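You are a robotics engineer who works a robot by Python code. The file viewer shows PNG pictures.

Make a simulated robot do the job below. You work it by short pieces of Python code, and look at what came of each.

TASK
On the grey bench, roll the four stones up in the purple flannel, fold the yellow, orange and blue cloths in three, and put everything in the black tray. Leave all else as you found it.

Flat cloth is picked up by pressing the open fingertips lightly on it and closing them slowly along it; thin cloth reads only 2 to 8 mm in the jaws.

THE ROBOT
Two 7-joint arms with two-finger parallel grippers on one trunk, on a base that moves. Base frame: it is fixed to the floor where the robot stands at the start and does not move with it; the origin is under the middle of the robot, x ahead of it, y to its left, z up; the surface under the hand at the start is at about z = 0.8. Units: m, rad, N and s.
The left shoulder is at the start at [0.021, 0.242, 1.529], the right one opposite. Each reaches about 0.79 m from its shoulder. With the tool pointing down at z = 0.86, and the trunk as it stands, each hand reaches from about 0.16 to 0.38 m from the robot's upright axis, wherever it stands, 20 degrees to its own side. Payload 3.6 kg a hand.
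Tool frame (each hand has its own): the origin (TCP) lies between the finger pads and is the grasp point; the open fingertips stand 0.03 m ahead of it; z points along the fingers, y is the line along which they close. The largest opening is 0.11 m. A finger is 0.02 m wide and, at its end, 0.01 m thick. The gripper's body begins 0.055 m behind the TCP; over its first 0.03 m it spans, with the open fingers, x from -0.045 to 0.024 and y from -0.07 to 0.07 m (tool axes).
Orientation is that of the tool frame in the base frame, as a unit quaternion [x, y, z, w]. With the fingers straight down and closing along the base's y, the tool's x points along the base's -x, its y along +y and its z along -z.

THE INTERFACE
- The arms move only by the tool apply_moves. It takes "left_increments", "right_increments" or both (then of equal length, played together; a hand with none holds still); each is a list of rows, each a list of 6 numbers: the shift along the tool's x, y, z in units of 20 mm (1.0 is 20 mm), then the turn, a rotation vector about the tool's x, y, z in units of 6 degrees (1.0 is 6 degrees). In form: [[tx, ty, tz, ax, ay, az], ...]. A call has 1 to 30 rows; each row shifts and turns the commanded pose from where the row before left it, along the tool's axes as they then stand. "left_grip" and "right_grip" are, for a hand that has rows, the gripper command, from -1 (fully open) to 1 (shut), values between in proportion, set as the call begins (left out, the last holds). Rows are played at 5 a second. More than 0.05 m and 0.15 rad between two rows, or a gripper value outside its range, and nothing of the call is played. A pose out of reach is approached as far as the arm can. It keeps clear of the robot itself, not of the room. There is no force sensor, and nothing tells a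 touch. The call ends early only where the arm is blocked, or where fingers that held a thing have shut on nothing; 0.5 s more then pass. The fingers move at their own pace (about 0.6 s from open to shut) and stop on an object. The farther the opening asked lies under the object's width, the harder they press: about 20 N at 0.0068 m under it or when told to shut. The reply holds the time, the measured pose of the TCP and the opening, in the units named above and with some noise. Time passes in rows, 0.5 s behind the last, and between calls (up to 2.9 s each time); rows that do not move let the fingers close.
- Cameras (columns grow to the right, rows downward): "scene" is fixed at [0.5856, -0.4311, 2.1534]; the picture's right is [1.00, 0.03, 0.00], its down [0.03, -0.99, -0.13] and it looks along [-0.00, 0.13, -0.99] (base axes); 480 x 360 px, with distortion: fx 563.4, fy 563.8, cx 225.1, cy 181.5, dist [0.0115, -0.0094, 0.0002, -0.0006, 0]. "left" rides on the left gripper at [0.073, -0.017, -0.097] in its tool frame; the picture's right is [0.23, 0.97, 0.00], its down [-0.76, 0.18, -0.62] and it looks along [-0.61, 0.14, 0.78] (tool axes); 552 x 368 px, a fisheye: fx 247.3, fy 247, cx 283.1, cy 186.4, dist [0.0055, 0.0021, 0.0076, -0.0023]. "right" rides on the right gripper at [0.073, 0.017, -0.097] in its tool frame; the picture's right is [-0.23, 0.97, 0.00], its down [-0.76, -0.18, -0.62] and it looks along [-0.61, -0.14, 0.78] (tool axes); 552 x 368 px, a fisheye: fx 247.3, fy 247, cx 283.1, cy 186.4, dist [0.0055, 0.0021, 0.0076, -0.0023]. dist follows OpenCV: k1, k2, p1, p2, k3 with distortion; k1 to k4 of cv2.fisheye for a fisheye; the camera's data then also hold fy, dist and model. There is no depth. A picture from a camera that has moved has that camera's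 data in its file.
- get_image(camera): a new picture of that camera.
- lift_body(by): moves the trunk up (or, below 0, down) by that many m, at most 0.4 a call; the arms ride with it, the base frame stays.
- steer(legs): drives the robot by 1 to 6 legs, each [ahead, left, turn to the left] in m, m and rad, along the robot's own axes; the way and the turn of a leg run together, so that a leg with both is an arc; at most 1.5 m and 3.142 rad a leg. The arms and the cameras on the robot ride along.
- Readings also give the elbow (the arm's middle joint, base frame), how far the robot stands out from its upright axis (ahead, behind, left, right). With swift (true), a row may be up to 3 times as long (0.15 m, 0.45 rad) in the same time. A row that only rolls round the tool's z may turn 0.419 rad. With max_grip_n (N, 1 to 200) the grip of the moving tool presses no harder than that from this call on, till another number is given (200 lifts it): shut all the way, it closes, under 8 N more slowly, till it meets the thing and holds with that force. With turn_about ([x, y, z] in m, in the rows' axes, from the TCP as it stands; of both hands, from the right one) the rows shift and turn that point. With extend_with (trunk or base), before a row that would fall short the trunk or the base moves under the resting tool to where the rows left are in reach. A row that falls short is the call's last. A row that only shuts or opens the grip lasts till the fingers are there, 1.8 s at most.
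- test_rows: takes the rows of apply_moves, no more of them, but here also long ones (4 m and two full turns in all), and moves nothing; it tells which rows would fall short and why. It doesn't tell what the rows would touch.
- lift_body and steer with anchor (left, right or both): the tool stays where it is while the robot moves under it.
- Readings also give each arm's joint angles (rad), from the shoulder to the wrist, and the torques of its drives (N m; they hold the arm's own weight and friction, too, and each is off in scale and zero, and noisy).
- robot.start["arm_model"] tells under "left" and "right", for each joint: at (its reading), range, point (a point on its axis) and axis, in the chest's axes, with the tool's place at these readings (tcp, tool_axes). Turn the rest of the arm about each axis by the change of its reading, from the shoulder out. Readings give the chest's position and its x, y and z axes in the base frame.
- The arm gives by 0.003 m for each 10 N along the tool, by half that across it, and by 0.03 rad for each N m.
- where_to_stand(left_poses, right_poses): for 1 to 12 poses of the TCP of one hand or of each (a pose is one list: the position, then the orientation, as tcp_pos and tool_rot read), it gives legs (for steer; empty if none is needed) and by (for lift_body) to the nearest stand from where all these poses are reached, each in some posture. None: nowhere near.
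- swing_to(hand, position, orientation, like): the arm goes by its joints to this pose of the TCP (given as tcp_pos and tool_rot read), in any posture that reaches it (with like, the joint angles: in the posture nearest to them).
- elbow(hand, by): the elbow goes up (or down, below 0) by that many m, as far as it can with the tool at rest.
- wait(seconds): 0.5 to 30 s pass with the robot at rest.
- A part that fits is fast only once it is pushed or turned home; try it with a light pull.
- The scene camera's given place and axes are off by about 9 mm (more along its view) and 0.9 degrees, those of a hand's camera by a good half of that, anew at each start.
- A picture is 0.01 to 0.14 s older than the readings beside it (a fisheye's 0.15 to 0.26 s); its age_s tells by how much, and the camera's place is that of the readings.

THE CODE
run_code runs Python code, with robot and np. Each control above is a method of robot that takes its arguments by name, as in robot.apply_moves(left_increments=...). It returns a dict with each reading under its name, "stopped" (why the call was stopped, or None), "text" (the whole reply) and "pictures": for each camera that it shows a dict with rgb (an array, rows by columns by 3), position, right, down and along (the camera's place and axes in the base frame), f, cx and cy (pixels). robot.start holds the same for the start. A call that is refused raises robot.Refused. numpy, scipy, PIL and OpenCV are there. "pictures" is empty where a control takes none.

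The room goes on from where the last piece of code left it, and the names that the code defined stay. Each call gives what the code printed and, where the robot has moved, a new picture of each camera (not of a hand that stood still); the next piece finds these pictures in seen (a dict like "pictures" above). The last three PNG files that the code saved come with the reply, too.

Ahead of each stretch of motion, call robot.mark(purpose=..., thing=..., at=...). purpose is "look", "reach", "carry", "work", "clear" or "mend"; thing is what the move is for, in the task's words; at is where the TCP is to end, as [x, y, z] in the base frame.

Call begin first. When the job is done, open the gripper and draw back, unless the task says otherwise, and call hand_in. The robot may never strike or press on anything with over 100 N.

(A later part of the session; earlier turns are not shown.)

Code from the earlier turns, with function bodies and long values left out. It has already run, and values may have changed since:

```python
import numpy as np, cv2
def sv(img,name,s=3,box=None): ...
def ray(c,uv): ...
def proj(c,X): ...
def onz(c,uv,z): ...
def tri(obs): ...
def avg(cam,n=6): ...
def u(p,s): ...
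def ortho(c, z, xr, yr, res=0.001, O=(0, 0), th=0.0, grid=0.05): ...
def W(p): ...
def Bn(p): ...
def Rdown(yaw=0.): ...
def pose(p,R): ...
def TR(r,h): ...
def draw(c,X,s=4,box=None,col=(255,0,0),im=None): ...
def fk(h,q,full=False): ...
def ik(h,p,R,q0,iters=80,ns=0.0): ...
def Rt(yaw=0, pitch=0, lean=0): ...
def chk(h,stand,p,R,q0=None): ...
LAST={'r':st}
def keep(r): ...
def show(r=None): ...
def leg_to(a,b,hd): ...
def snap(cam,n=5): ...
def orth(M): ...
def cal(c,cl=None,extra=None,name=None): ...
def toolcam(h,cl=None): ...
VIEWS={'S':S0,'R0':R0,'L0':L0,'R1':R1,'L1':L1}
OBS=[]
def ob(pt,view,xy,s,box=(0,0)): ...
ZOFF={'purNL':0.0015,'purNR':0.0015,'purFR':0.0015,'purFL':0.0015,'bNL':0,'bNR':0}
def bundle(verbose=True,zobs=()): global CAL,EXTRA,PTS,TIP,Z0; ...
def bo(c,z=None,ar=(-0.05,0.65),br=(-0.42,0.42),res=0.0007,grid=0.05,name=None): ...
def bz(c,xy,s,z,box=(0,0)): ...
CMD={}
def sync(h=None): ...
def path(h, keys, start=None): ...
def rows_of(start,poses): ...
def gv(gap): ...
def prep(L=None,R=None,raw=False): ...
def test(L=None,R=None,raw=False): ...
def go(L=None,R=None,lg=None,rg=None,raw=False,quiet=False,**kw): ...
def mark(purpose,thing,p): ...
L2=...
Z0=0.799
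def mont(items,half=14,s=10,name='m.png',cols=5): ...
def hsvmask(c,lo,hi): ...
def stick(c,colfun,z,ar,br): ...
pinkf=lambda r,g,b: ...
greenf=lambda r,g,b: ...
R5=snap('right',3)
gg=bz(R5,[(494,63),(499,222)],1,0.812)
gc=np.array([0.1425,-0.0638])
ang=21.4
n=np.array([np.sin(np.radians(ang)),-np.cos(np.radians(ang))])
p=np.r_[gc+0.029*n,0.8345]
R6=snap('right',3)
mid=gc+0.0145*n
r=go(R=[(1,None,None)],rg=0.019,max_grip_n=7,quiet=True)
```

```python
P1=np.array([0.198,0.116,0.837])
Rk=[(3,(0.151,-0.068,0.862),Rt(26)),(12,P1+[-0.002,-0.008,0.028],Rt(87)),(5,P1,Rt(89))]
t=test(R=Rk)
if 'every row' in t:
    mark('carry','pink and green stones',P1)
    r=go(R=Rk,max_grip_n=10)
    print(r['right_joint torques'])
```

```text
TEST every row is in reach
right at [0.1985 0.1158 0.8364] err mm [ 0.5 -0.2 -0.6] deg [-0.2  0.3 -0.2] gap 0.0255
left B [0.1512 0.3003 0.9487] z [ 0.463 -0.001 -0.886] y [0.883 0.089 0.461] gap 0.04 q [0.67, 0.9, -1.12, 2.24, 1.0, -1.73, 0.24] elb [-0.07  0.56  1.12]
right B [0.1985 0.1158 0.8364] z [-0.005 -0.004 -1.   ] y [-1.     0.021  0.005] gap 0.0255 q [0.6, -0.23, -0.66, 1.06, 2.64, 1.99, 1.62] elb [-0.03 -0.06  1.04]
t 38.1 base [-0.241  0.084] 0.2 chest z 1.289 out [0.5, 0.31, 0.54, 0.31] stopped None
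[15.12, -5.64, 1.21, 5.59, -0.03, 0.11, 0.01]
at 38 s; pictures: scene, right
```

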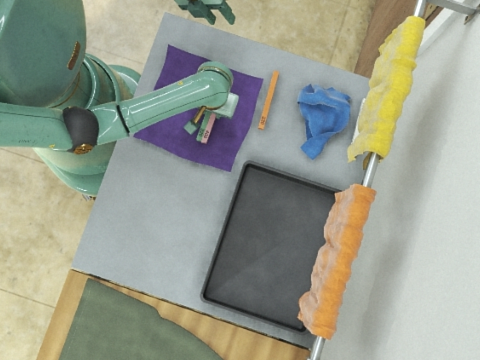

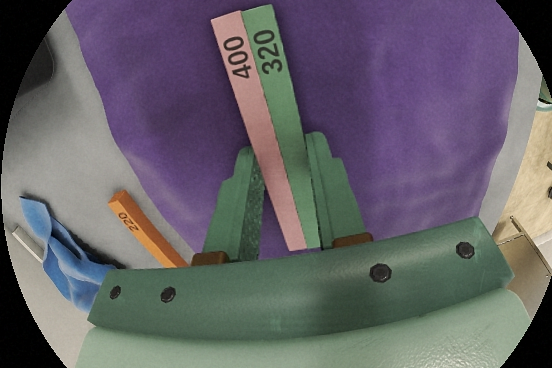

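```python
R7=snap('right',3)
tc=toolcam('left')
for xy in[(352,547),(1128,657),(287,678),(1170,762)]:
    d=ray(tc,u(xy,2.5))[0];t=(0.024-tc['position'][0])/d[0];print('body',tc['position']+t*d)
print('wheel',bz(L2,[(278,68),(262,12),(272,40)],2.5,0.07),'leg',bz(L2,[(352,17),(370,20)],2.5,0.0))
print('white R end',bz(R7,[(13,230),(19,225)],1,0.813))
mark('clear','pink and green stones',(0.09,-0.17,0.92))
Rk=[(2,P1+[0,0,-0.001],None),(4,P1+[-0.004,-0.006,0.045],None),(12,(0.10,-0.17,0.91),Rt(70,10)),(4,None,None)]
Lk=[(9,None,None),(13,(0.39,0.19,0.94),Rt(-87,35))]
t=test(Lk,Rk)
if 'every row' in t:
    r=go(Lk,Rk,lg=0.028,rg=0.042)
    L3=snap('left');sv(L3['rgb'],'l.png',2.5)
```

```text
body [ 0.024  -0.0533 -0.0552]
body [ 0.024   0.0518 -0.0553]
body [ 0.024  -0.0533 -0.0728]
body [ 0.024   0.0511 -0.0734]
wheel [[-0.0674  0.2503  0.07  ]
 [-0.0995  0.3282  0.07  ]
 [-0.0805  0.2895  0.07  ]] leg [[0.0232 0.3221 0.    ]
 [0.0507 0.3194 0.    ]]
white R end [[0.5623 0.1159 0.813 ]
 [0.5258 0.1116 0.813 ]]
TEST every row is in reach
left at [0.3905 0.1908 0.9386] err mm [ 0.5  0.8 -1.4] deg [-0.  -0.   0.1] gap 0.0279
right at [ 0.1011 -0.1704  0.9104] err mm [ 1.1 -0.4  0.4] deg [ 0.1  0.4 -0. ] gap 0.0425
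left B [0.3905 0.1908 0.9386] z [ 0.574  0.001 -0.819] y [0.818 0.054 0.573] gap 0.0279 q [1.03, 0.23, -1.14, 1.14, 0.84, -1.33, -0.25] elb [0.06 0.38 1.12]
right B [ 0.1011 -0.1704  0.9104] z [ 0.166  0.001 -0.986] y [-0.927  0.342 -0.156] gap 0.0425 q [0.03, 0.41, -0.2, 2.19, 2.62, 2.37, 1.44] elb [-0.18 -0.27  1.  ]
t 45.4 base [-0.241  0.084] 0.2 chest z 1.289 out [0.67, 0.31, 0.36, 0.43] stopped None
at 45 s; pictures: scene, right, left, l.png
```

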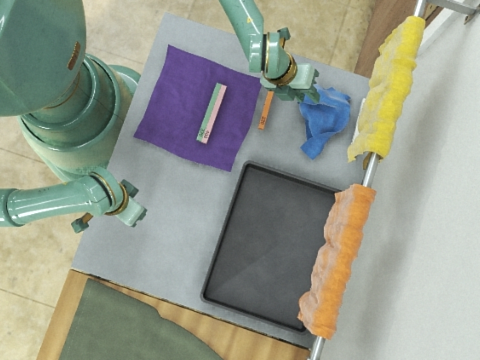

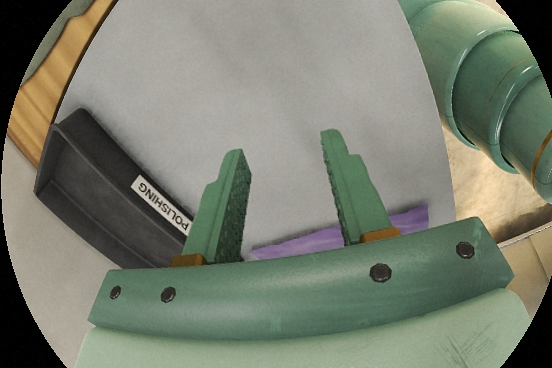

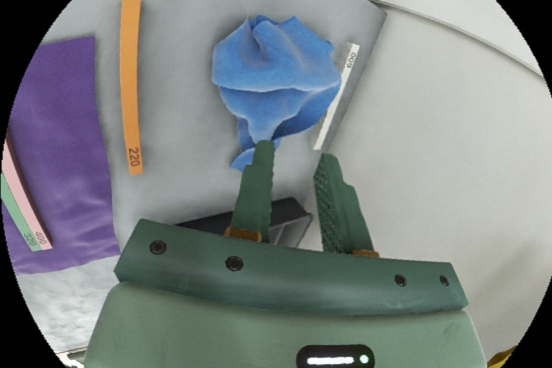

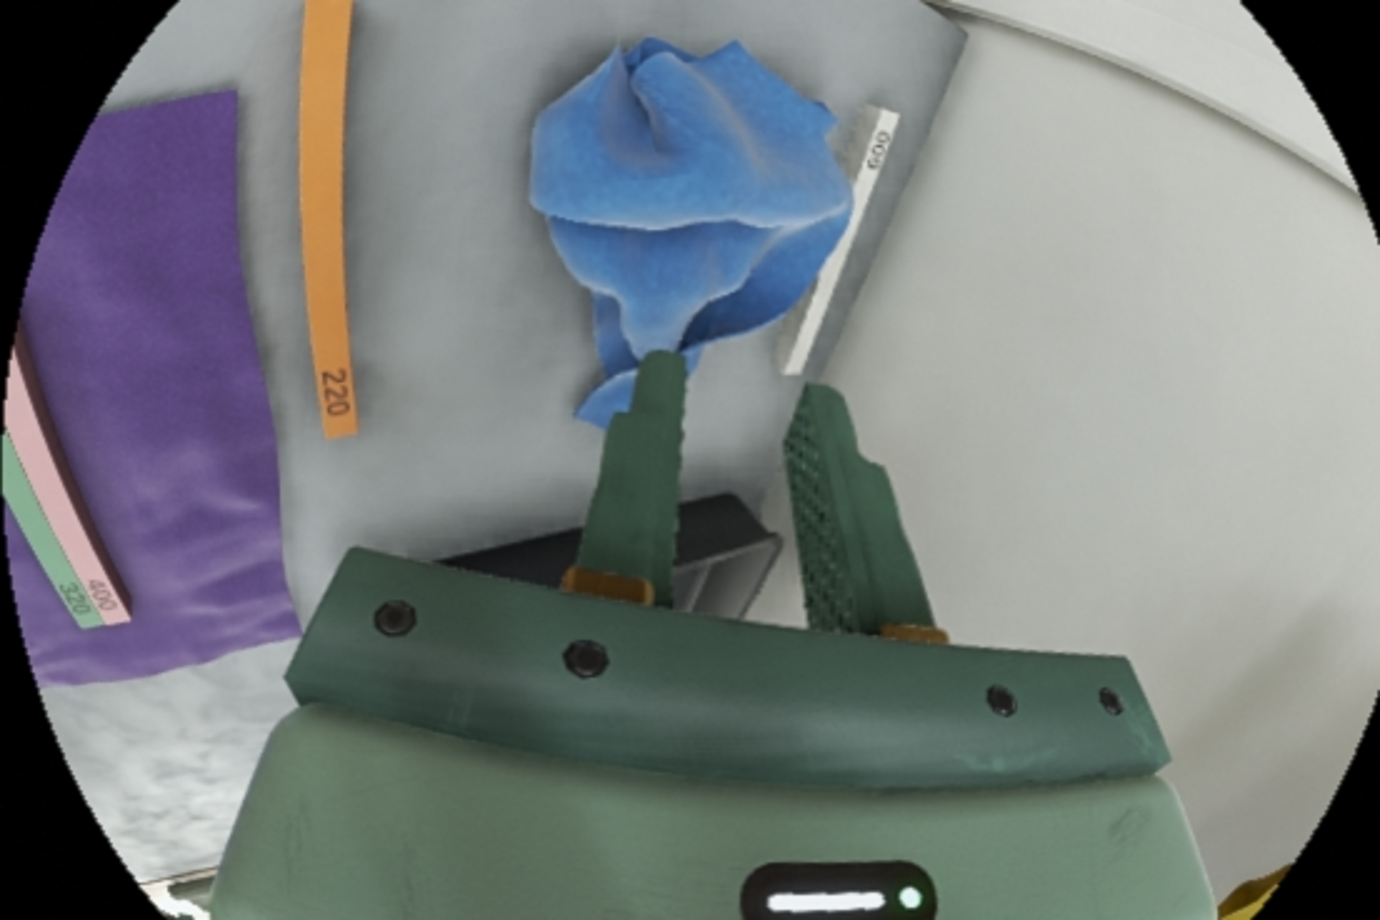

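```python
VIEWS['L3']=L3
OBS=[o for o in OBS if not(o[0]=='whL' and o[1]=='S')]
for pt,v,xy in [('bFL','L3',(968,33)),('purFL','L3',(237,90)),('orRtop','L3',(341,436)),('whL','L3',(891,111)),('whR','L3',(793,374))]: ob(pt,v,xy,2.5)
for k in('whR','whL','orLtop','orRtop','pinkNtop','pinkFtop','greenNtop','greenFtop'): ZOFF[k]=0.013
bundle(zobs=[(0.802,0.002)])
print('wall/bench back edge',bz(L3,[(968,33),(900,190),(830,360),(770,490)],2.5,Z0))
print('white',bz(L3,[(891,111),(793,374)],2.5,Z0+0.013))
print('orange',bz(L3,[(328,5),(341,436)],2.5,Z0+0.013))
for stn in[(-0.23,0.03,-55,1.289),(-0.225,0.04,-50,1.289),(-0.22,0.04,-55,1.289)]:
    q=LAST['r']['left_joint angles']
    for p,R in[((0.39,0.19,0.94),Rt(-87,35)),((0.547,0.165,0.838),Rt(-87,14)),((0.35,0.17,0.834),Rt(-88)),((0.198,0.116,0.85),Rt(-91))]:
        o=chk('left',stn,p,R,q);print(stn,p,o)
```

```text
z0 0.8000317469336811 +- 0.0023301759294497315 tip [0.0276 0.0095] cost 56.46371470618585
scene [ 0.0022  0.0001 -0.0002  0.0096  0.0212  0.0011]
left [-0.0065 -0.0029 -0.0047  0.0043 -0.0039 -0.0088]
right [ 0.0007  0.0008  0.009   0.016  -0.0082 -0.0038]
bFL [0.5982 0.3253 0.7999]
bNL [0.0038 0.33   0.7965]
bNR [-0.0018 -0.3407  0.7999]
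foot [ 0.0297  0.2948 -0.0003]
greenFtop [ 0.2084 -0.0382  0.8126]
greenNtop [ 0.0699 -0.0907  0.8111]
orLtop [0.3163 0.2659 0.8119]
orRtop [0.3232 0.1163 0.8128]
pinkFtop [ 0.1653 -0.3075  0.8131]
pinkNtop [ 0.0159 -0.3066  0.8128]
purFL [0.2925 0.2395 0.8034]
purFR [ 0.2876 -0.0075  0.8027]
purNL [0.0413 0.2483 0.8052]
purNR [ 0.0352 -0.      0.8032]
trous [ 0.0484 -0.3516  0.8071]
trous2 [ 0.0449 -0.6307  0.8086]
whL [0.5462 0.2673 0.8129]
whR [0.5534 0.117  0.8131]
R0 [-0.0006  0.0005 -0.0004 -0.0011  0.0013  0.0017]
L0 [ 0.0003 -0.0003  0.0023 -0.0059 -0.0026 -0.0006]
R1 [ 0.0004  0.0011 -0.0008  0.0002  0.0006  0.0007]
L1 [ 0.0023 -0.0016  0.0004 -0.002  -0.0007  0.0007]
R2 [-0.0023  0.0004 -0.0002 -0.0008  0.0048  0.0037]
L2 [ 0.0004 -0.0013  0.0011  0.0001 -0.0072  0.0013]
R3 [-0.0019  0.0002 -0.0008 -0.0008  0.0027  0.0017]
L3 [ 0.0009  0.0006  0.0007 -0.0006 -0.0008 -0.0002]
big ('bNL', 'L0') [0.0585 3.0954]
big ('greenNtop', 'R0') [ 2.3551 -0.8082]
big ('orRtop', 'S') [-0.5232 -2.0947]
big ('right', (1, -1)) [ 2.1049 -1.2   ]
big ('right', (1, 1)) [-3.0574  1.0602]
big ('left', (1, -1)) [2.286  0.8069]
wall/bench back edge [[0.5958 0.3241 0.8   ]
 [0.5927 0.2279 0.8   ]
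 [0.5963 0.1154 0.8   ]
 [0.5959 0.0067 0.8   ]]
white [[0.5444 0.2667 0.813 ]
 [0.5513 0.1174 0.813 ]]
orange [[0.3158 0.263  0.813 ]
 [0.322  0.1165 0.813 ]]
(-0.23, 0.03, -55, 1.289) (0.39, 0.19, 0.94) ('OK 0.000 0.00', [0.72, 1.81, -1.64, 2.06, 0.57, -0.91, 0.77], [0.21, 0.36, 1.32])
(-0.23, 0.03, -55, 1.289) (0.547, 0.165, 0.838) ('OK 0.000 0.00', [0.51, 1.1, -0.85, 0.67, 1.68, -1.0, -0.82], [0.25, 0.23, 1.16])
(-0.23, 0.03, -55, 1.289) (0.35, 0.17, 0.834) ('OK 0.000 0.00', [0.52, 1.53, -1.44, 1.62, 1.64, -0.76, -0.23], [0.25, 0.31, 1.25])
(-0.23, 0.03, -55, 1.289) (0.198, 0.116, 0.85) ('NO 0.158 0.30', [0.92, 1.06, -2.04, 1.14, 2.3, -0.85, -0.62], [0.27, 0.19, 1.17])
(-0.225, 0.04, -50, 1.289) (0.39, 0.19, 0.94) ('OK 0.000 0.00', [0.77, 1.69, -1.56, 2.04, 0.69, -1.02, 0.66], [0.21, 0.39, 1.3])
(-0.225, 0.04, -50, 1.289) (0.547, 0.165, 0.838) ('OK 0.000 0.00', [0.68, 0.95, -0.85, 0.57, 1.54, -1.08, -0.82], [0.25, 0.23, 1.15])
(-0.225, 0.04, -50, 1.289) (0.35, 0.17, 0.834) ('OK 0.000 0.00', [0.17, 1.38, -0.88, 1.59, 1.58, -1.03, -0.17], [0.22, 0.35, 1.21])
(-0.225, 0.04, -50, 1.289) (0.198, 0.116, 0.85) ('NO 0.151 0.29', [1.03, 0.93, -2.08, 1.14, 2.2, -0.93, -0.45], [0.26, 0.2, 1.17])
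(-0.22, 0.04, -55, 1.289) (0.39, 0.19, 0.94) ('OK 0.000 0.00', [0.92, 1.81, -1.8, 2.09, 0.6, -0.99, 0.75], [0.22, 0.37, 1.31])
(-0.22, 0.04, -55, 1.289) (0.547, 0.165, 0.838) ('OK 0.000 0.00', [0.48, 1.14, -0.87, 0.78, 1.65, -0.99, -0.72], [0.26, 0.25, 1.16])
(-0.22, 0.04, -55, 1.289) (0.35, 0.17, 0.834) ('OK 0.000 0.00', [0.52, 1.52, -1.44, 1.66, 1.59, -0.77, -0.15], [0.26, 0.32, 1.25])
(-0.22, 0.04, -55, 1.289) (0.198, 0.116, 0.85) ('NO 0.162 0.31', [0.92, 1.03, -2.02, 1.14, 2.26, -0.87, -0.55], [0.28, 0.19, 1.17])
at 45 s; pictures: none, as the robot has not moved
```

```python
mark('reach','white stone',(0.39,0.19,0.94))
lg=leg_to(-0.22,0.04,-52);print(lg)
r=keep(robot.steer(legs=[lg],anchor='left'));show();sync('right')
```

```text
[0.03959086231660899, -0.0315538537092965, -0.9117865253720989]
left B [0.3905 0.1924 0.9386] z [ 0.574  0.001 -0.819] y [0.818 0.054 0.573] gap 0.0279 q [0.26, 1.81, -1.18, 2.11, 0.5, -0.93, 0.93] elb [0.24 0.35 1.34]
right B [-0.2152 -0.3869  0.9109] z [ 0.099 -0.138 -0.985] y [-0.298  0.941 -0.162] gap 0.0425 q [0.02, 0.41, -0.2, 2.19, 2.61, 2.37, 1.44] elb [-0.47 -0.23  1.  ]
t 53.2 base [-0.225  0.044] -52.1 chest z 1.2895 out [0.39, 0.31, 0.62, 0.43] stopped None
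at 53 s; pictures: scene, right
```

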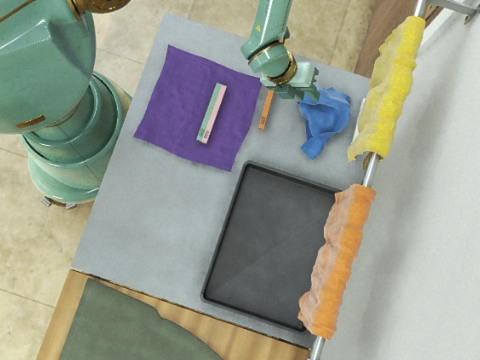

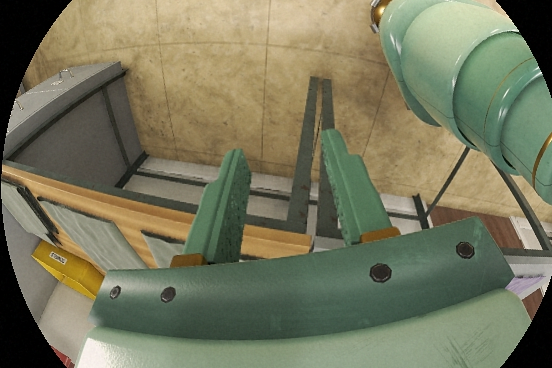

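```python
Lk=[(8,(0.505,0.17,0.895),Rt(-87.3,28)),(5,(0.54,0.165,0.866),Rt(-87.3,17))]
t=test(Lk+[(4,(0.544,0.165,0.836),Rt(-87.3,12))])
if 'every row' in t:
    mark('reach','white stone',(0.544,0.165,0.837))
    r=go(Lk)
    L4=snap('left');sv(L4['rgb'],'l.png',2.5)
```

```text
TEST every row is in reach
left at [0.5404 0.1677 0.8644] err mm [ 0.4  2.7 -1.6] deg [-0. -0. -0.] gap 0.0279
left B [0.5404 0.1677 0.8644] z [ 0.293 -0.001 -0.956] y [0.955 0.047 0.292] gap 0.0279 q [0.48, 1.26, -0.87, 1.07, 1.54, -0.96, -0.53] elb [0.26 0.29 1.19]
right B [-0.2152 -0.3871  0.9108] z [ 0.099 -0.138 -0.985] y [-0.298  0.941 -0.162] gap 0.0425 q [0.02, 0.41, -0.2, 2.19, 2.61, 2.37, 1.44] elb [-0.47 -0.23  1.  ]
t 56.3 base [-0.225  0.044] -52.1 chest z 1.2895 out [0.42, 0.31, 0.72, 0.43] stopped None
at 56 s; pictures: scene, left, l.png
```

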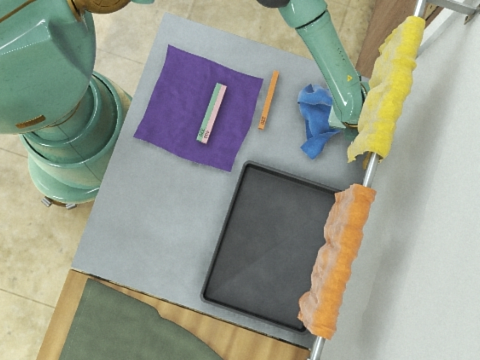

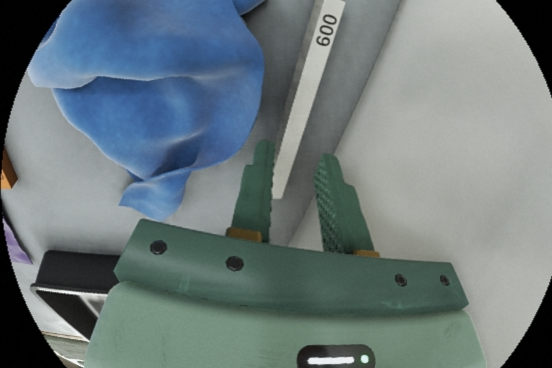

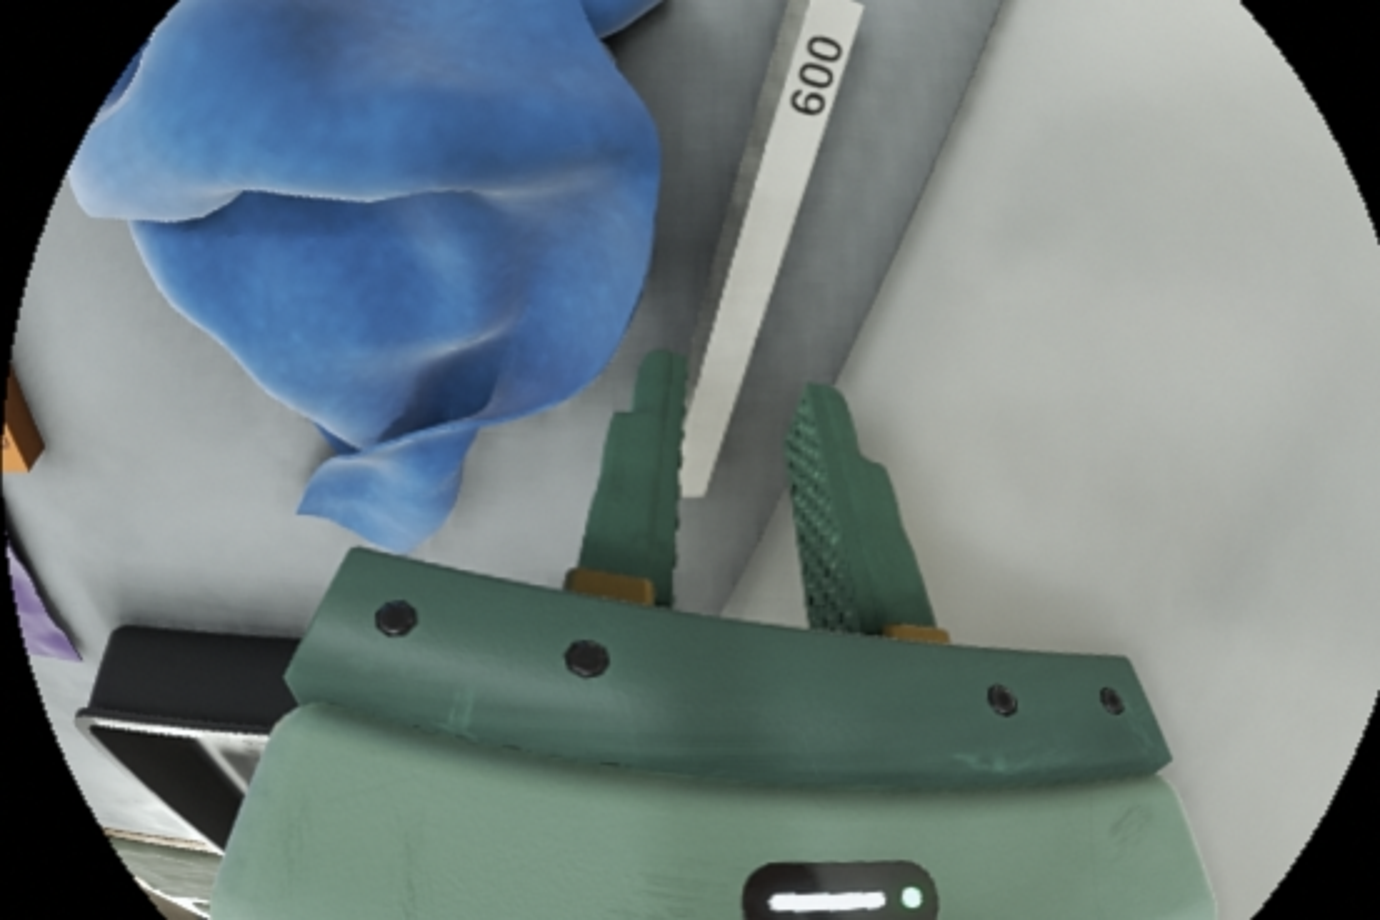

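```python
CMD['left']=(CMD['left'][0]+np.array([0.0003,0.0025,-0.0013]),CMD['left'][1])
wp=bz(L4,[(838,0),(693,496)],2.5,0.813);print(wp, bz(L4,[(1003,0),(835,385),(722,612)],2.5,0.80), np.linalg.norm(wp[0]-wp[1]))
aw=np.interp(0.167,wp[::-1,1],wp[::-1,0]);print(aw)
G=np.array([aw-0.0235*np.sin(np.radians(12)),0.167,0.8365])
r=go([(5,G,Rt(-87.3,12))],quiet=True);print(r['left_joint torques'])
L5=snap('left',3);sv(L5['rgb'],'l.png',5,(170,0,420,260))
```

```text
[[0.5493 0.2639 0.813 ]
 [0.558  0.1123 0.813 ]] [[0.6032 0.2882 0.8   ]
 [0.6019 0.1525 0.8   ]
 [0.6001 0.0261 0.8   ]] 0.15182859196746382
0.5548495507432967
left at [0.5499 0.1667 0.8373] err mm [-0.1 -0.3  0.8] deg [-0.   0.2 -0.1] gap 0.0277
[8.7, 11.48, 4.08, 0.16, 0.07, 0.03, 0.03]
at 58 s; pictures: scene, left, l.png
```

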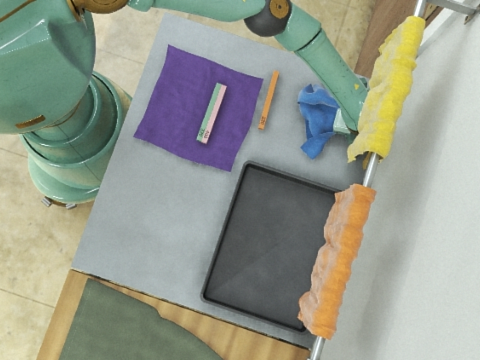

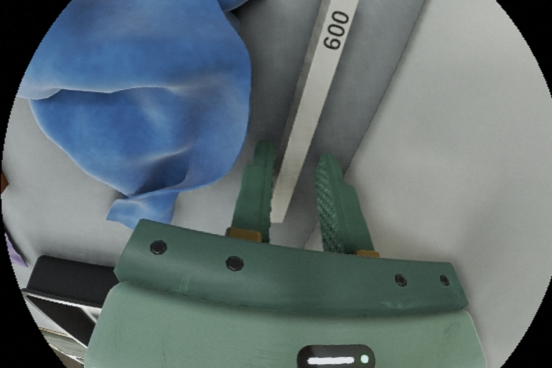

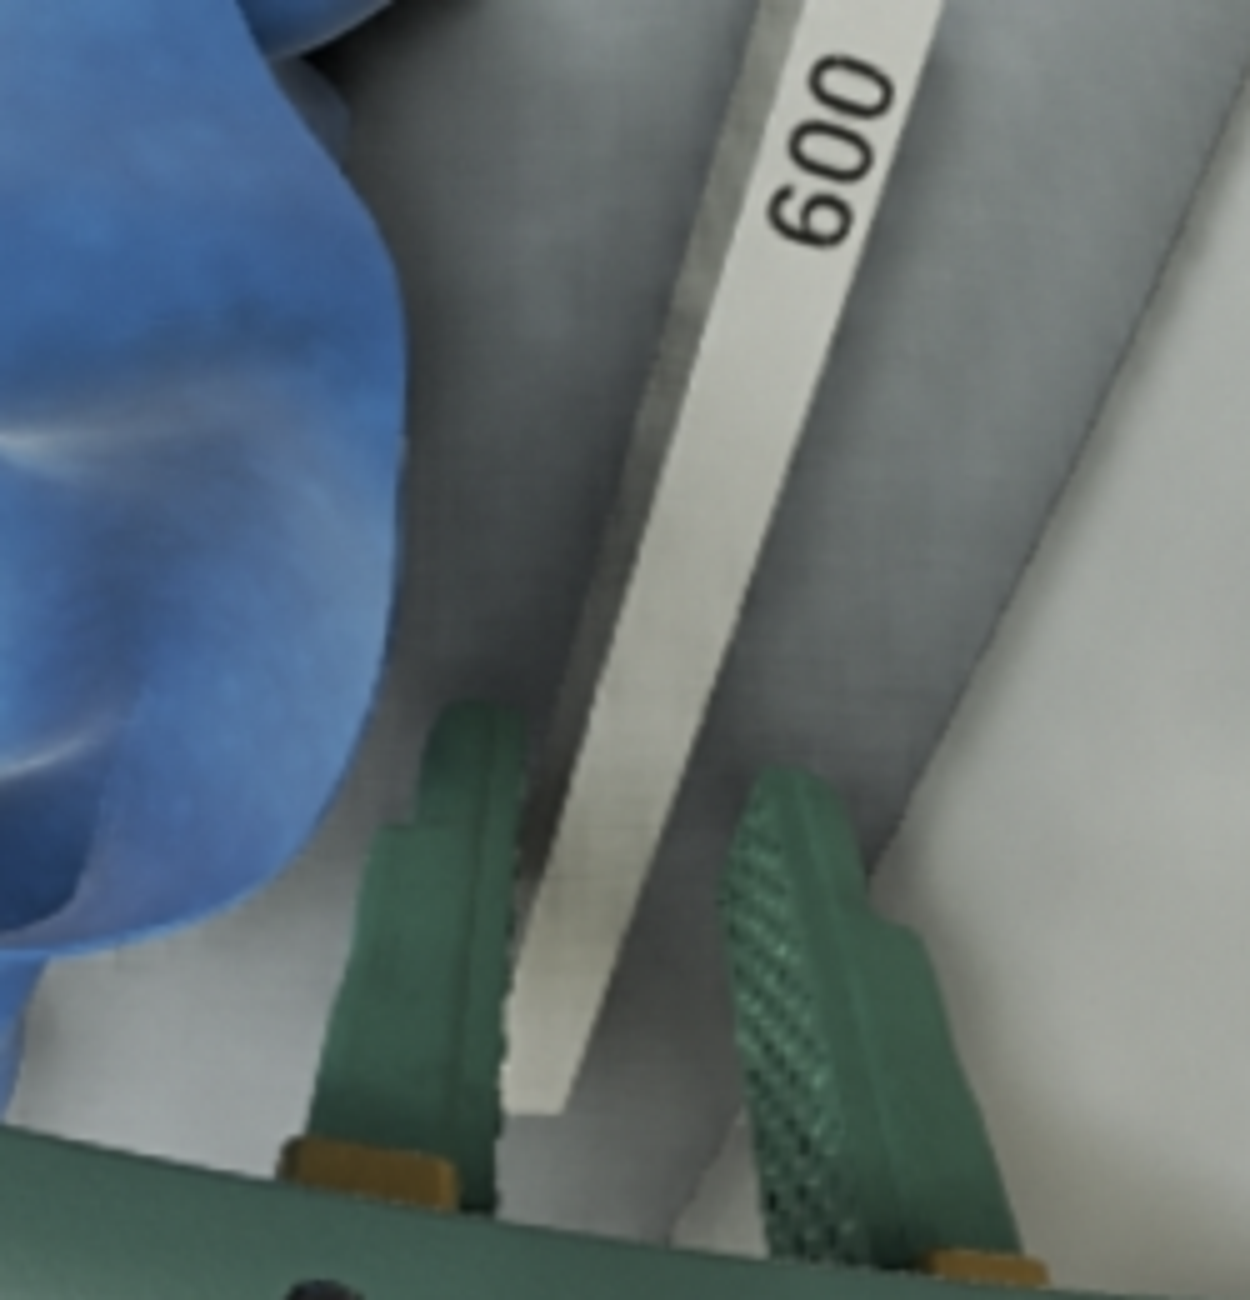

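```python
r=go([(1,None,None)],lg=0.008,max_grip_n=7,quiet=True);print(r['left_joint torques'])
L5=snap('left',3);sv(L5['rgb'],'l.png',5,(170,0,420,260))
```

```text
left at [0.5505 0.1664 0.8362] err mm [ 0.5 -0.6 -0.3] deg [ 0.1  0.2 -0.1] gap 0.0127
[10.4, 12.5, 4.75, 0.15, -0.1, 0.06, 0.02]
at 59 s; pictures: scene, left, l.png
```

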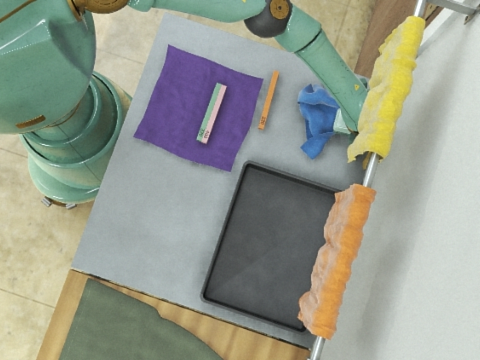

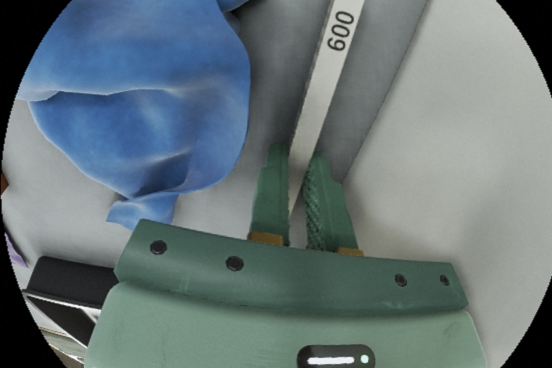

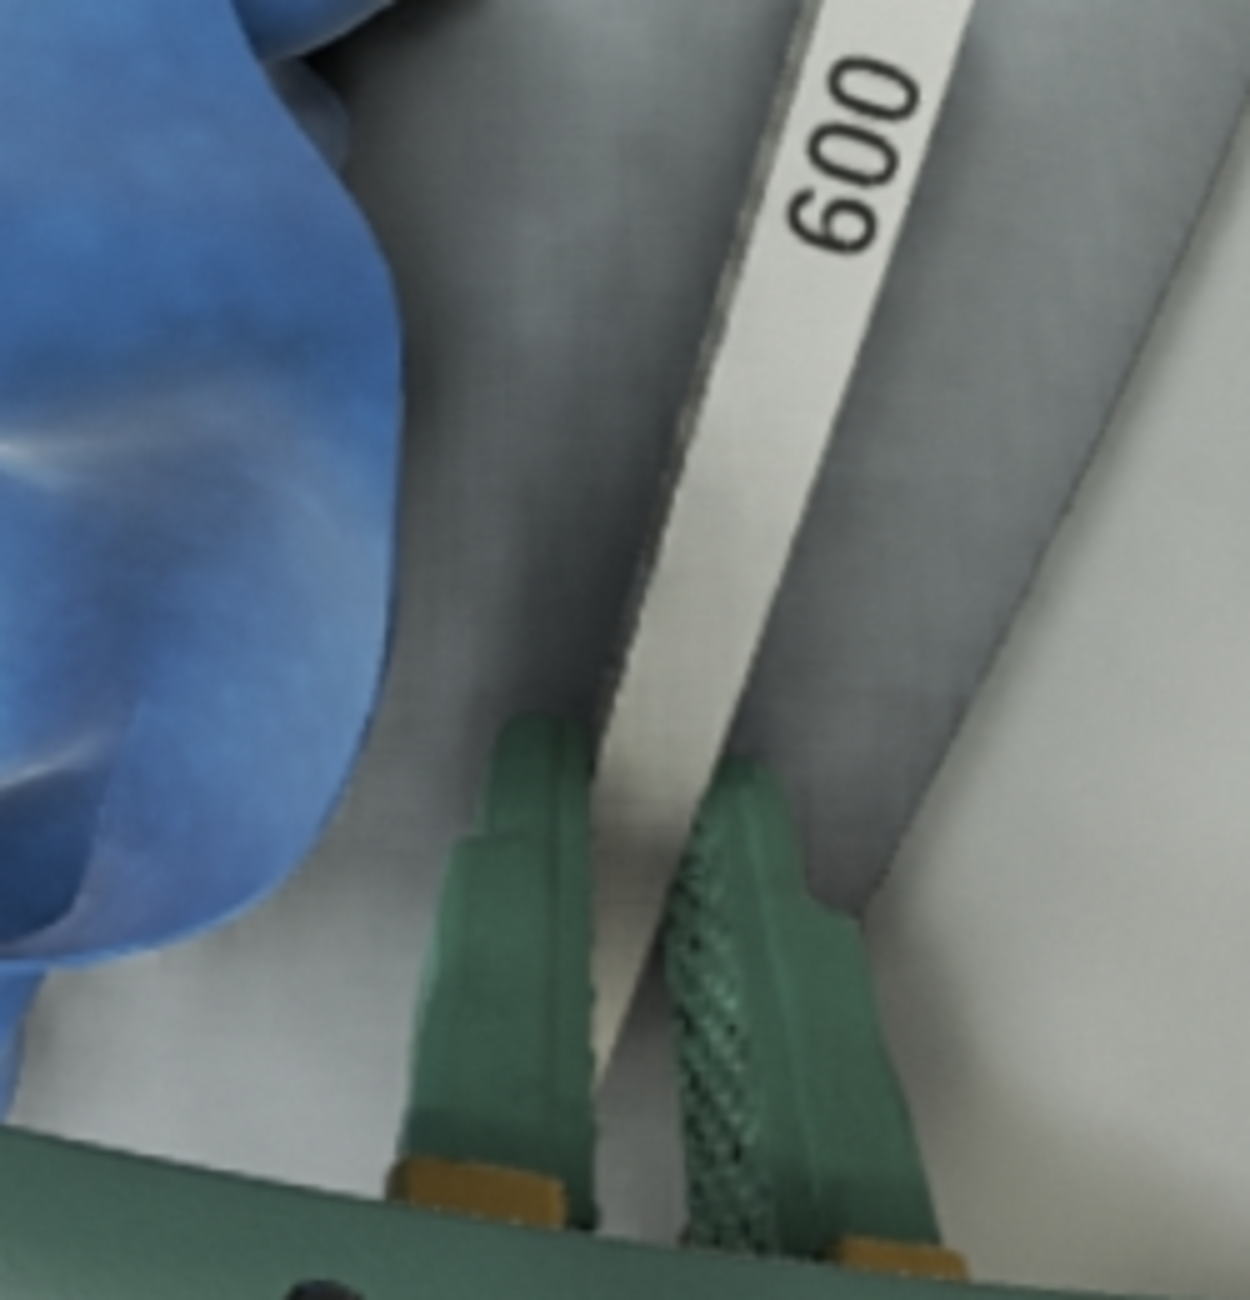

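```python
Lk=[(4,(0.546,0.167,0.878),Rt(-87.3,20)),(4,(0.505,0.167,0.915),Rt(-87.3,28)),(7,(0.385,0.166,0.912),Rt(-87.5,10)),(5,(0.354,0.166,0.862),Rt(-87.5,0))]
t=test(Lk+[(4,(0.354,0.166,0.836),None)])
if 'every row' in t:
    mark('carry','white stone',(0.354,0.166,0.836))
    r=go(Lk,max_grip_n=9)
    L6=snap('left',3);sv(L6['rgb'],'l.png',2.5)
```

```text
TEST every row is in reach
left at [0.354  0.1652 0.8613] err mm [-0.  -0.8 -0.7] deg [ 0.1 -0.1 -0.1] gap 0.0126
left B [0.354  0.1652 0.8613] z [ 0.001  0.002 -1.   ] y [0.999 0.042 0.001] gap 0.0126 q [0.22, 1.56, -0.98, 1.75, 1.6, -0.89, -0.12] elb [0.25 0.33 1.26]
right B [-0.2151 -0.3871  0.9108] z [ 0.099 -0.138 -0.985] y [-0.298  0.941 -0.162] gap 0.0425 q [0.02, 0.41, -0.2, 2.19, 2.61, 2.37, 1.44] elb [-0.47 -0.23  1.  ]
t 63.8 base [-0.225  0.044] -52.1 chest z 1.2895 out [0.39, 0.31, 0.61, 0.43] stopped None
at 64 s; pictures: scene, left, l.png
```

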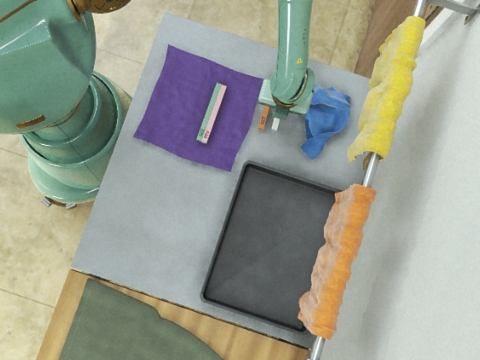

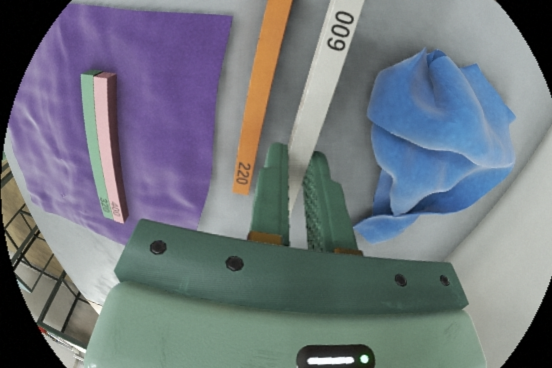

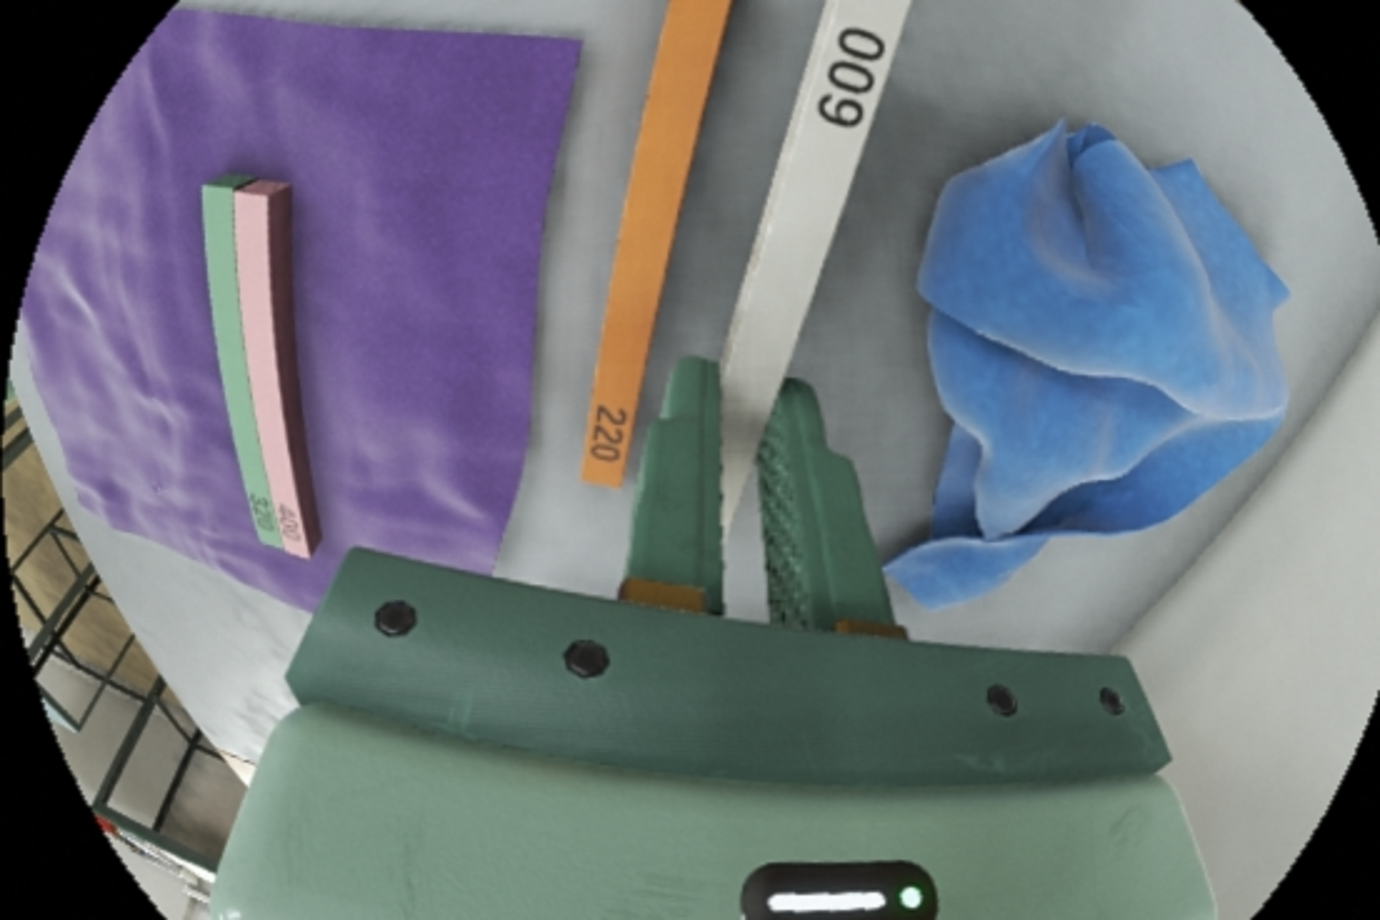

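```python
op=bz(L6,[(700,0),(601,485)],2.5,0.814);print(op, bz(L6,[(234,190),(285,552)],2.5,0.817))
d=(op[0]-op[1])[:2];d/=np.linalg.norm(d);oc=op[1,:2]+0.075*d;yaw=-np.degrees(np.arctan2(d[1],d[0]))+0;print(oc,d)
yaw=np.degrees(np.arctan2(-d[1],-d[0]));print(yaw)
n=np.array([d[1],-d[0]])
p=np.r_[oc+0.03*n-0.021*d,0.8358];print(p)
r=go([(5,p,Rt(yaw))],quiet=True);print(r['left_joint torques'])
mid=oc+0.015*n
mark('reach','orange and white stones',np.r_[mid,0.835])
r=go([(2,None,None),(3,np.r_[p[:2]-0.001*n,0.856],None)],lg=0.0175,quiet=True)
r=go([(4,np.r_[mid,0.856],None),(3,np.r_[mid,0.835],None)],lg=0.058,quiet=True);print(r['left_joint torques'])
```

```text
[[0.3186 0.2515 0.814 ]
 [0.3248 0.1124 0.814 ]] [[0.2031 0.1881 0.817 ]
 [0.1998 0.0402 0.817 ]]
[0.3215 0.1874] [-0.0442  0.999 ]
-87.4677557031379
[0.3524 0.1677 0.8358]
left at [0.3522 0.1675 0.8352] err mm [-0.2 -0.1 -0.6] deg [ 0.1 -0.1 -0.1] gap 0.0126
[5.1, 13.61, 5.0, 0.46, -0.02, 0.07, -0.02]
left at [0.3514 0.1667 0.8551] err mm [ 0.  -1.  -0.9] deg [ 0.1 -0.1 -0.1] gap 0.0175
left at [0.337  0.1877 0.8345] err mm [ 0.6 -0.3 -0.5] deg [ 0.2 -0.1 -0.3] gap 0.0576
[4.72, 12.86, 4.47, 0.32, -0.09, -0.06, 0.07]
at 69 s; pictures: scene, left
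```

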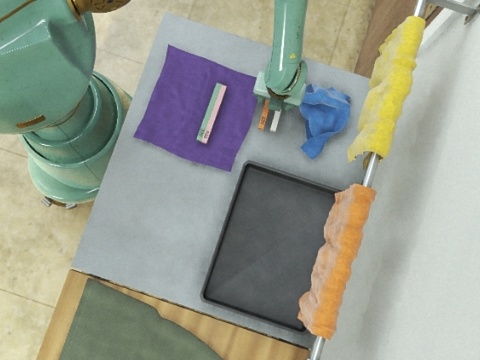

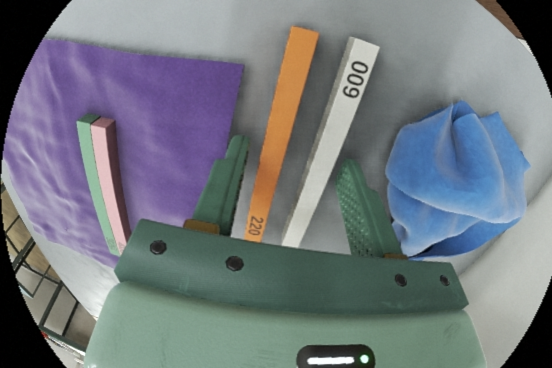

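```python
r=go([(1,None,None)],lg=0.019,max_grip_n=7,quiet=True)
if 0.024<r['left_finger_gap']<0.027:
    mark('carry','orange and white stones',(0.198,0.115,0.851))
    r=go([(3,(0.333,0.186,0.858),None),(5,(0.28,0.165,0.878),Rt(-90))],max_grip_n=10,quiet=True)
    lg=leg_to(-0.225,0.11,0);print(lg)
    r=keep(robot.steer(legs=[lg],anchor='left'));show();sync('right')
```

```text
left at [0.3369 0.1879 0.8347] err mm [ 0.4 -0.1 -0.3] deg [ 0.2  0.  -0.1] gap 0.0257
left at [0.2802 0.1649 0.8779] err mm [ 0.2 -0.1 -0.1] deg [ 0.3  0.  -0. ] gap 0.0255
[-0.03001801160421969, 0.06130311735909935, 0.9087846856649526]
left B [0.2813 0.1582 0.8776] z [-0.002  0.001 -1.   ] y [ 1.    -0.005 -0.002] gap 0.0255 q [0.96, 0.12, -1.13, 1.1, 1.41, -1.84, -0.14] elb [0.08 0.36 1.1 ]
right B [ 0.1188 -0.153   0.9106] z [ 0.17  -0.007 -0.985] y [-0.922  0.352 -0.162] gap 0.0425 q [0.02, 0.41, -0.2, 2.19, 2.61, 2.37, 1.44] elb [-0.17 -0.25  1.  ]
t 84.3 base [-0.219  0.108] -0.4 chest z 1.289 out [0.56, 0.3, 0.33, 0.43] stopped None
at 84 s; pictures: scene, right, left
```

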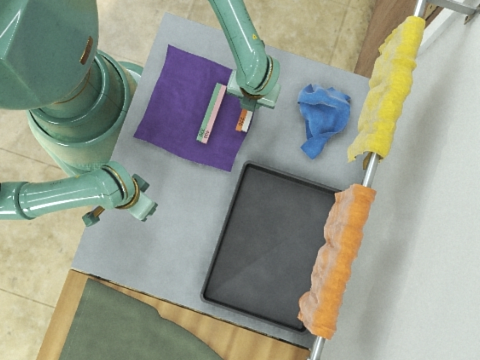

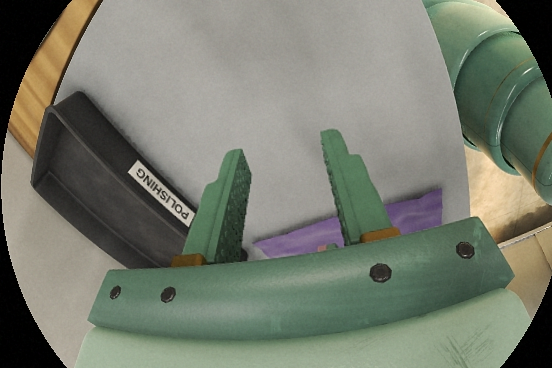

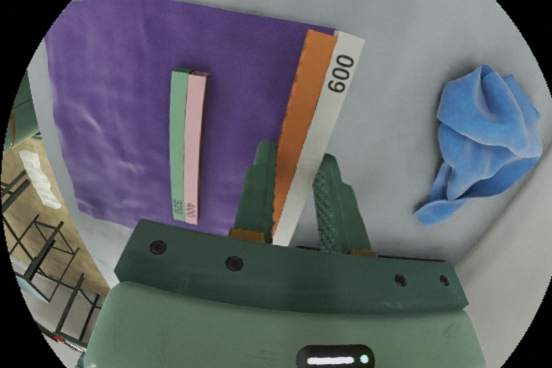

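```python
sync('left')
L7=snap('left',4);sv(L7['rgb'],'l.png',5,(140,0,400,260))
```

```text
at 86 s; pictures: l.png
```

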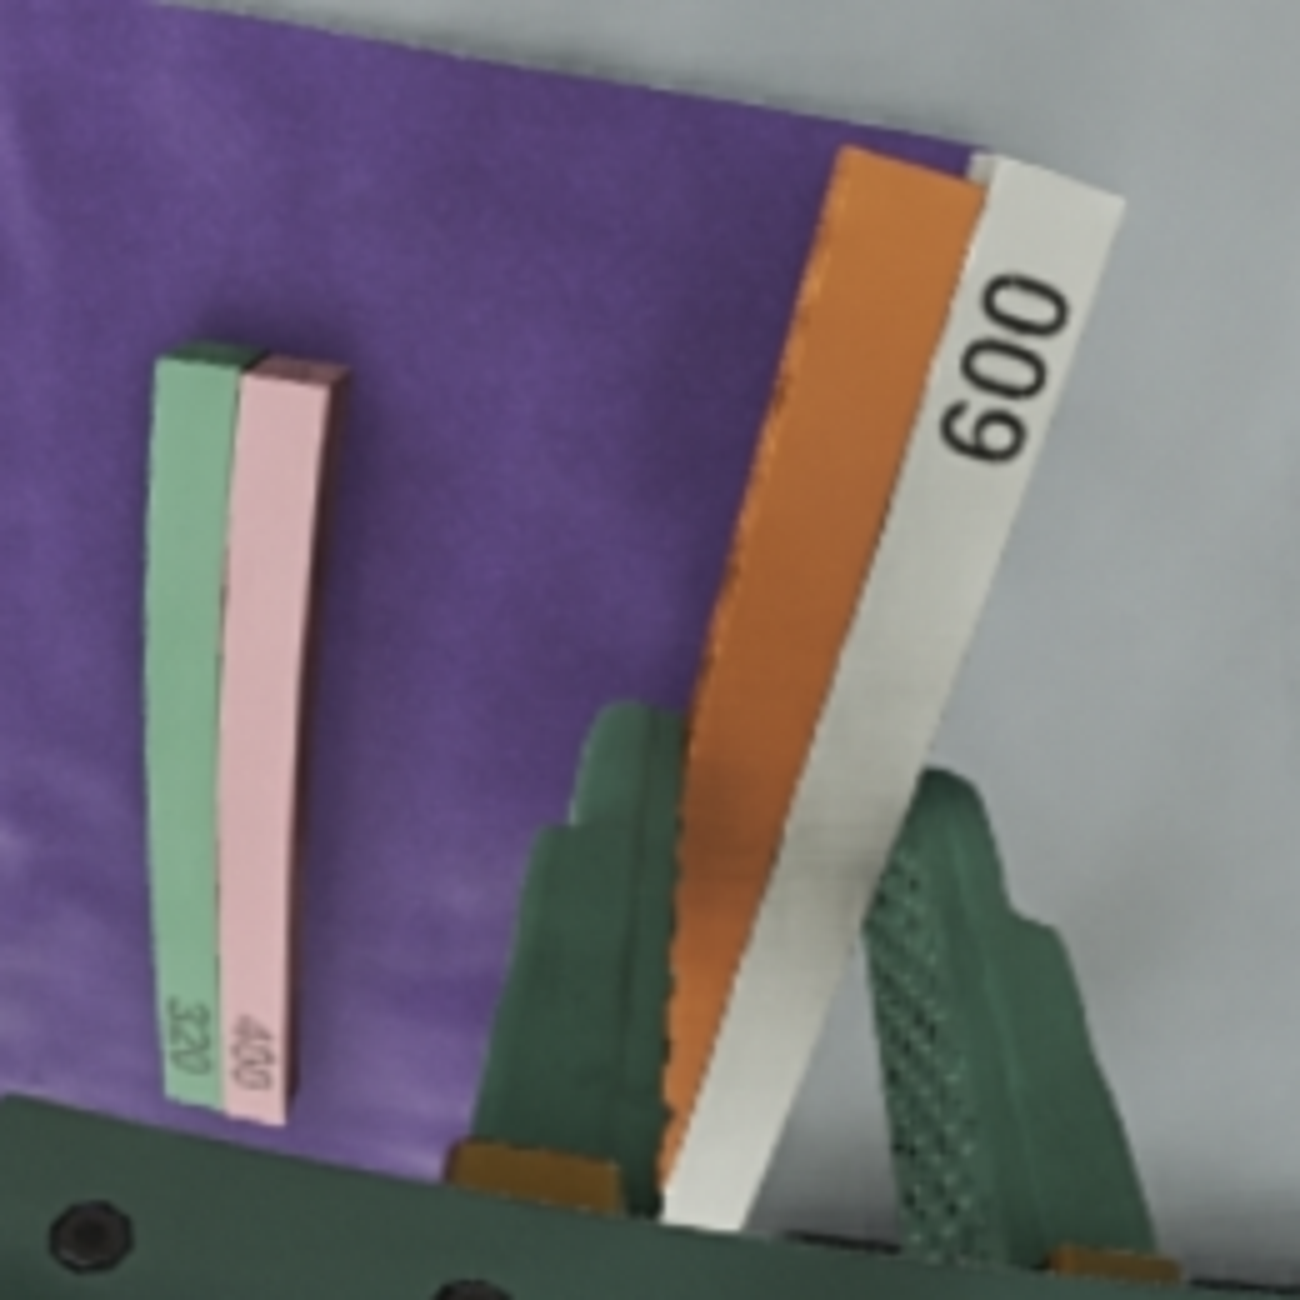

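```python
for z in(0.814,0.817,0.82):
    sp=bz(L7,[(241,368),(223,1110)],5,z,(140,0));print(z,sp,np.linalg.norm(sp[0]-sp[1]))
sp=bz(L7,[(241,368),(223,1110)],5,0.816,(140,0));c=sp.mean(0);d=sp[0]-sp[1];yaw=np.degrees(np.arctan2(-d[1],-d[0]));print(c,yaw)
P2=np.r_[c[:2],0.8345+0.013+0.002]
r=go([(7,P2+[0.003,0.001,0.016],Rt(yaw)),(3,P2+[0,0,0.006],None)],quiet=True);tq0=np.array(r['left_joint torques']);print(tq0)
L8=snap('left',3);sv(L8['rgb'],'l.png',5,(140,0,400,260))
```

```text
0.814 [[0.1985 0.1899 0.814 ]
 [0.1958 0.0419 0.814 ]] 0.14797699094002914
0.817 [[0.1995 0.1907 0.817 ]
 [0.197  0.0455 0.817 ]] 0.14525119970410594
0.82 [[0.2006 0.1915 0.82  ]
 [0.1981 0.049  0.82  ]] 0.1425254084681826
[0.1979 0.1174 0.816 ] -91.02183371437384
left at [0.1976 0.1173 0.8554] err mm [-0.3 -0.  -0.1] deg [0.2 0.  0.3] gap 0.0255
[14.35 -3.7   5.34  4.91 -0.07  0.08  0.01]
at 91 s; pictures: scene, left, l.png
```

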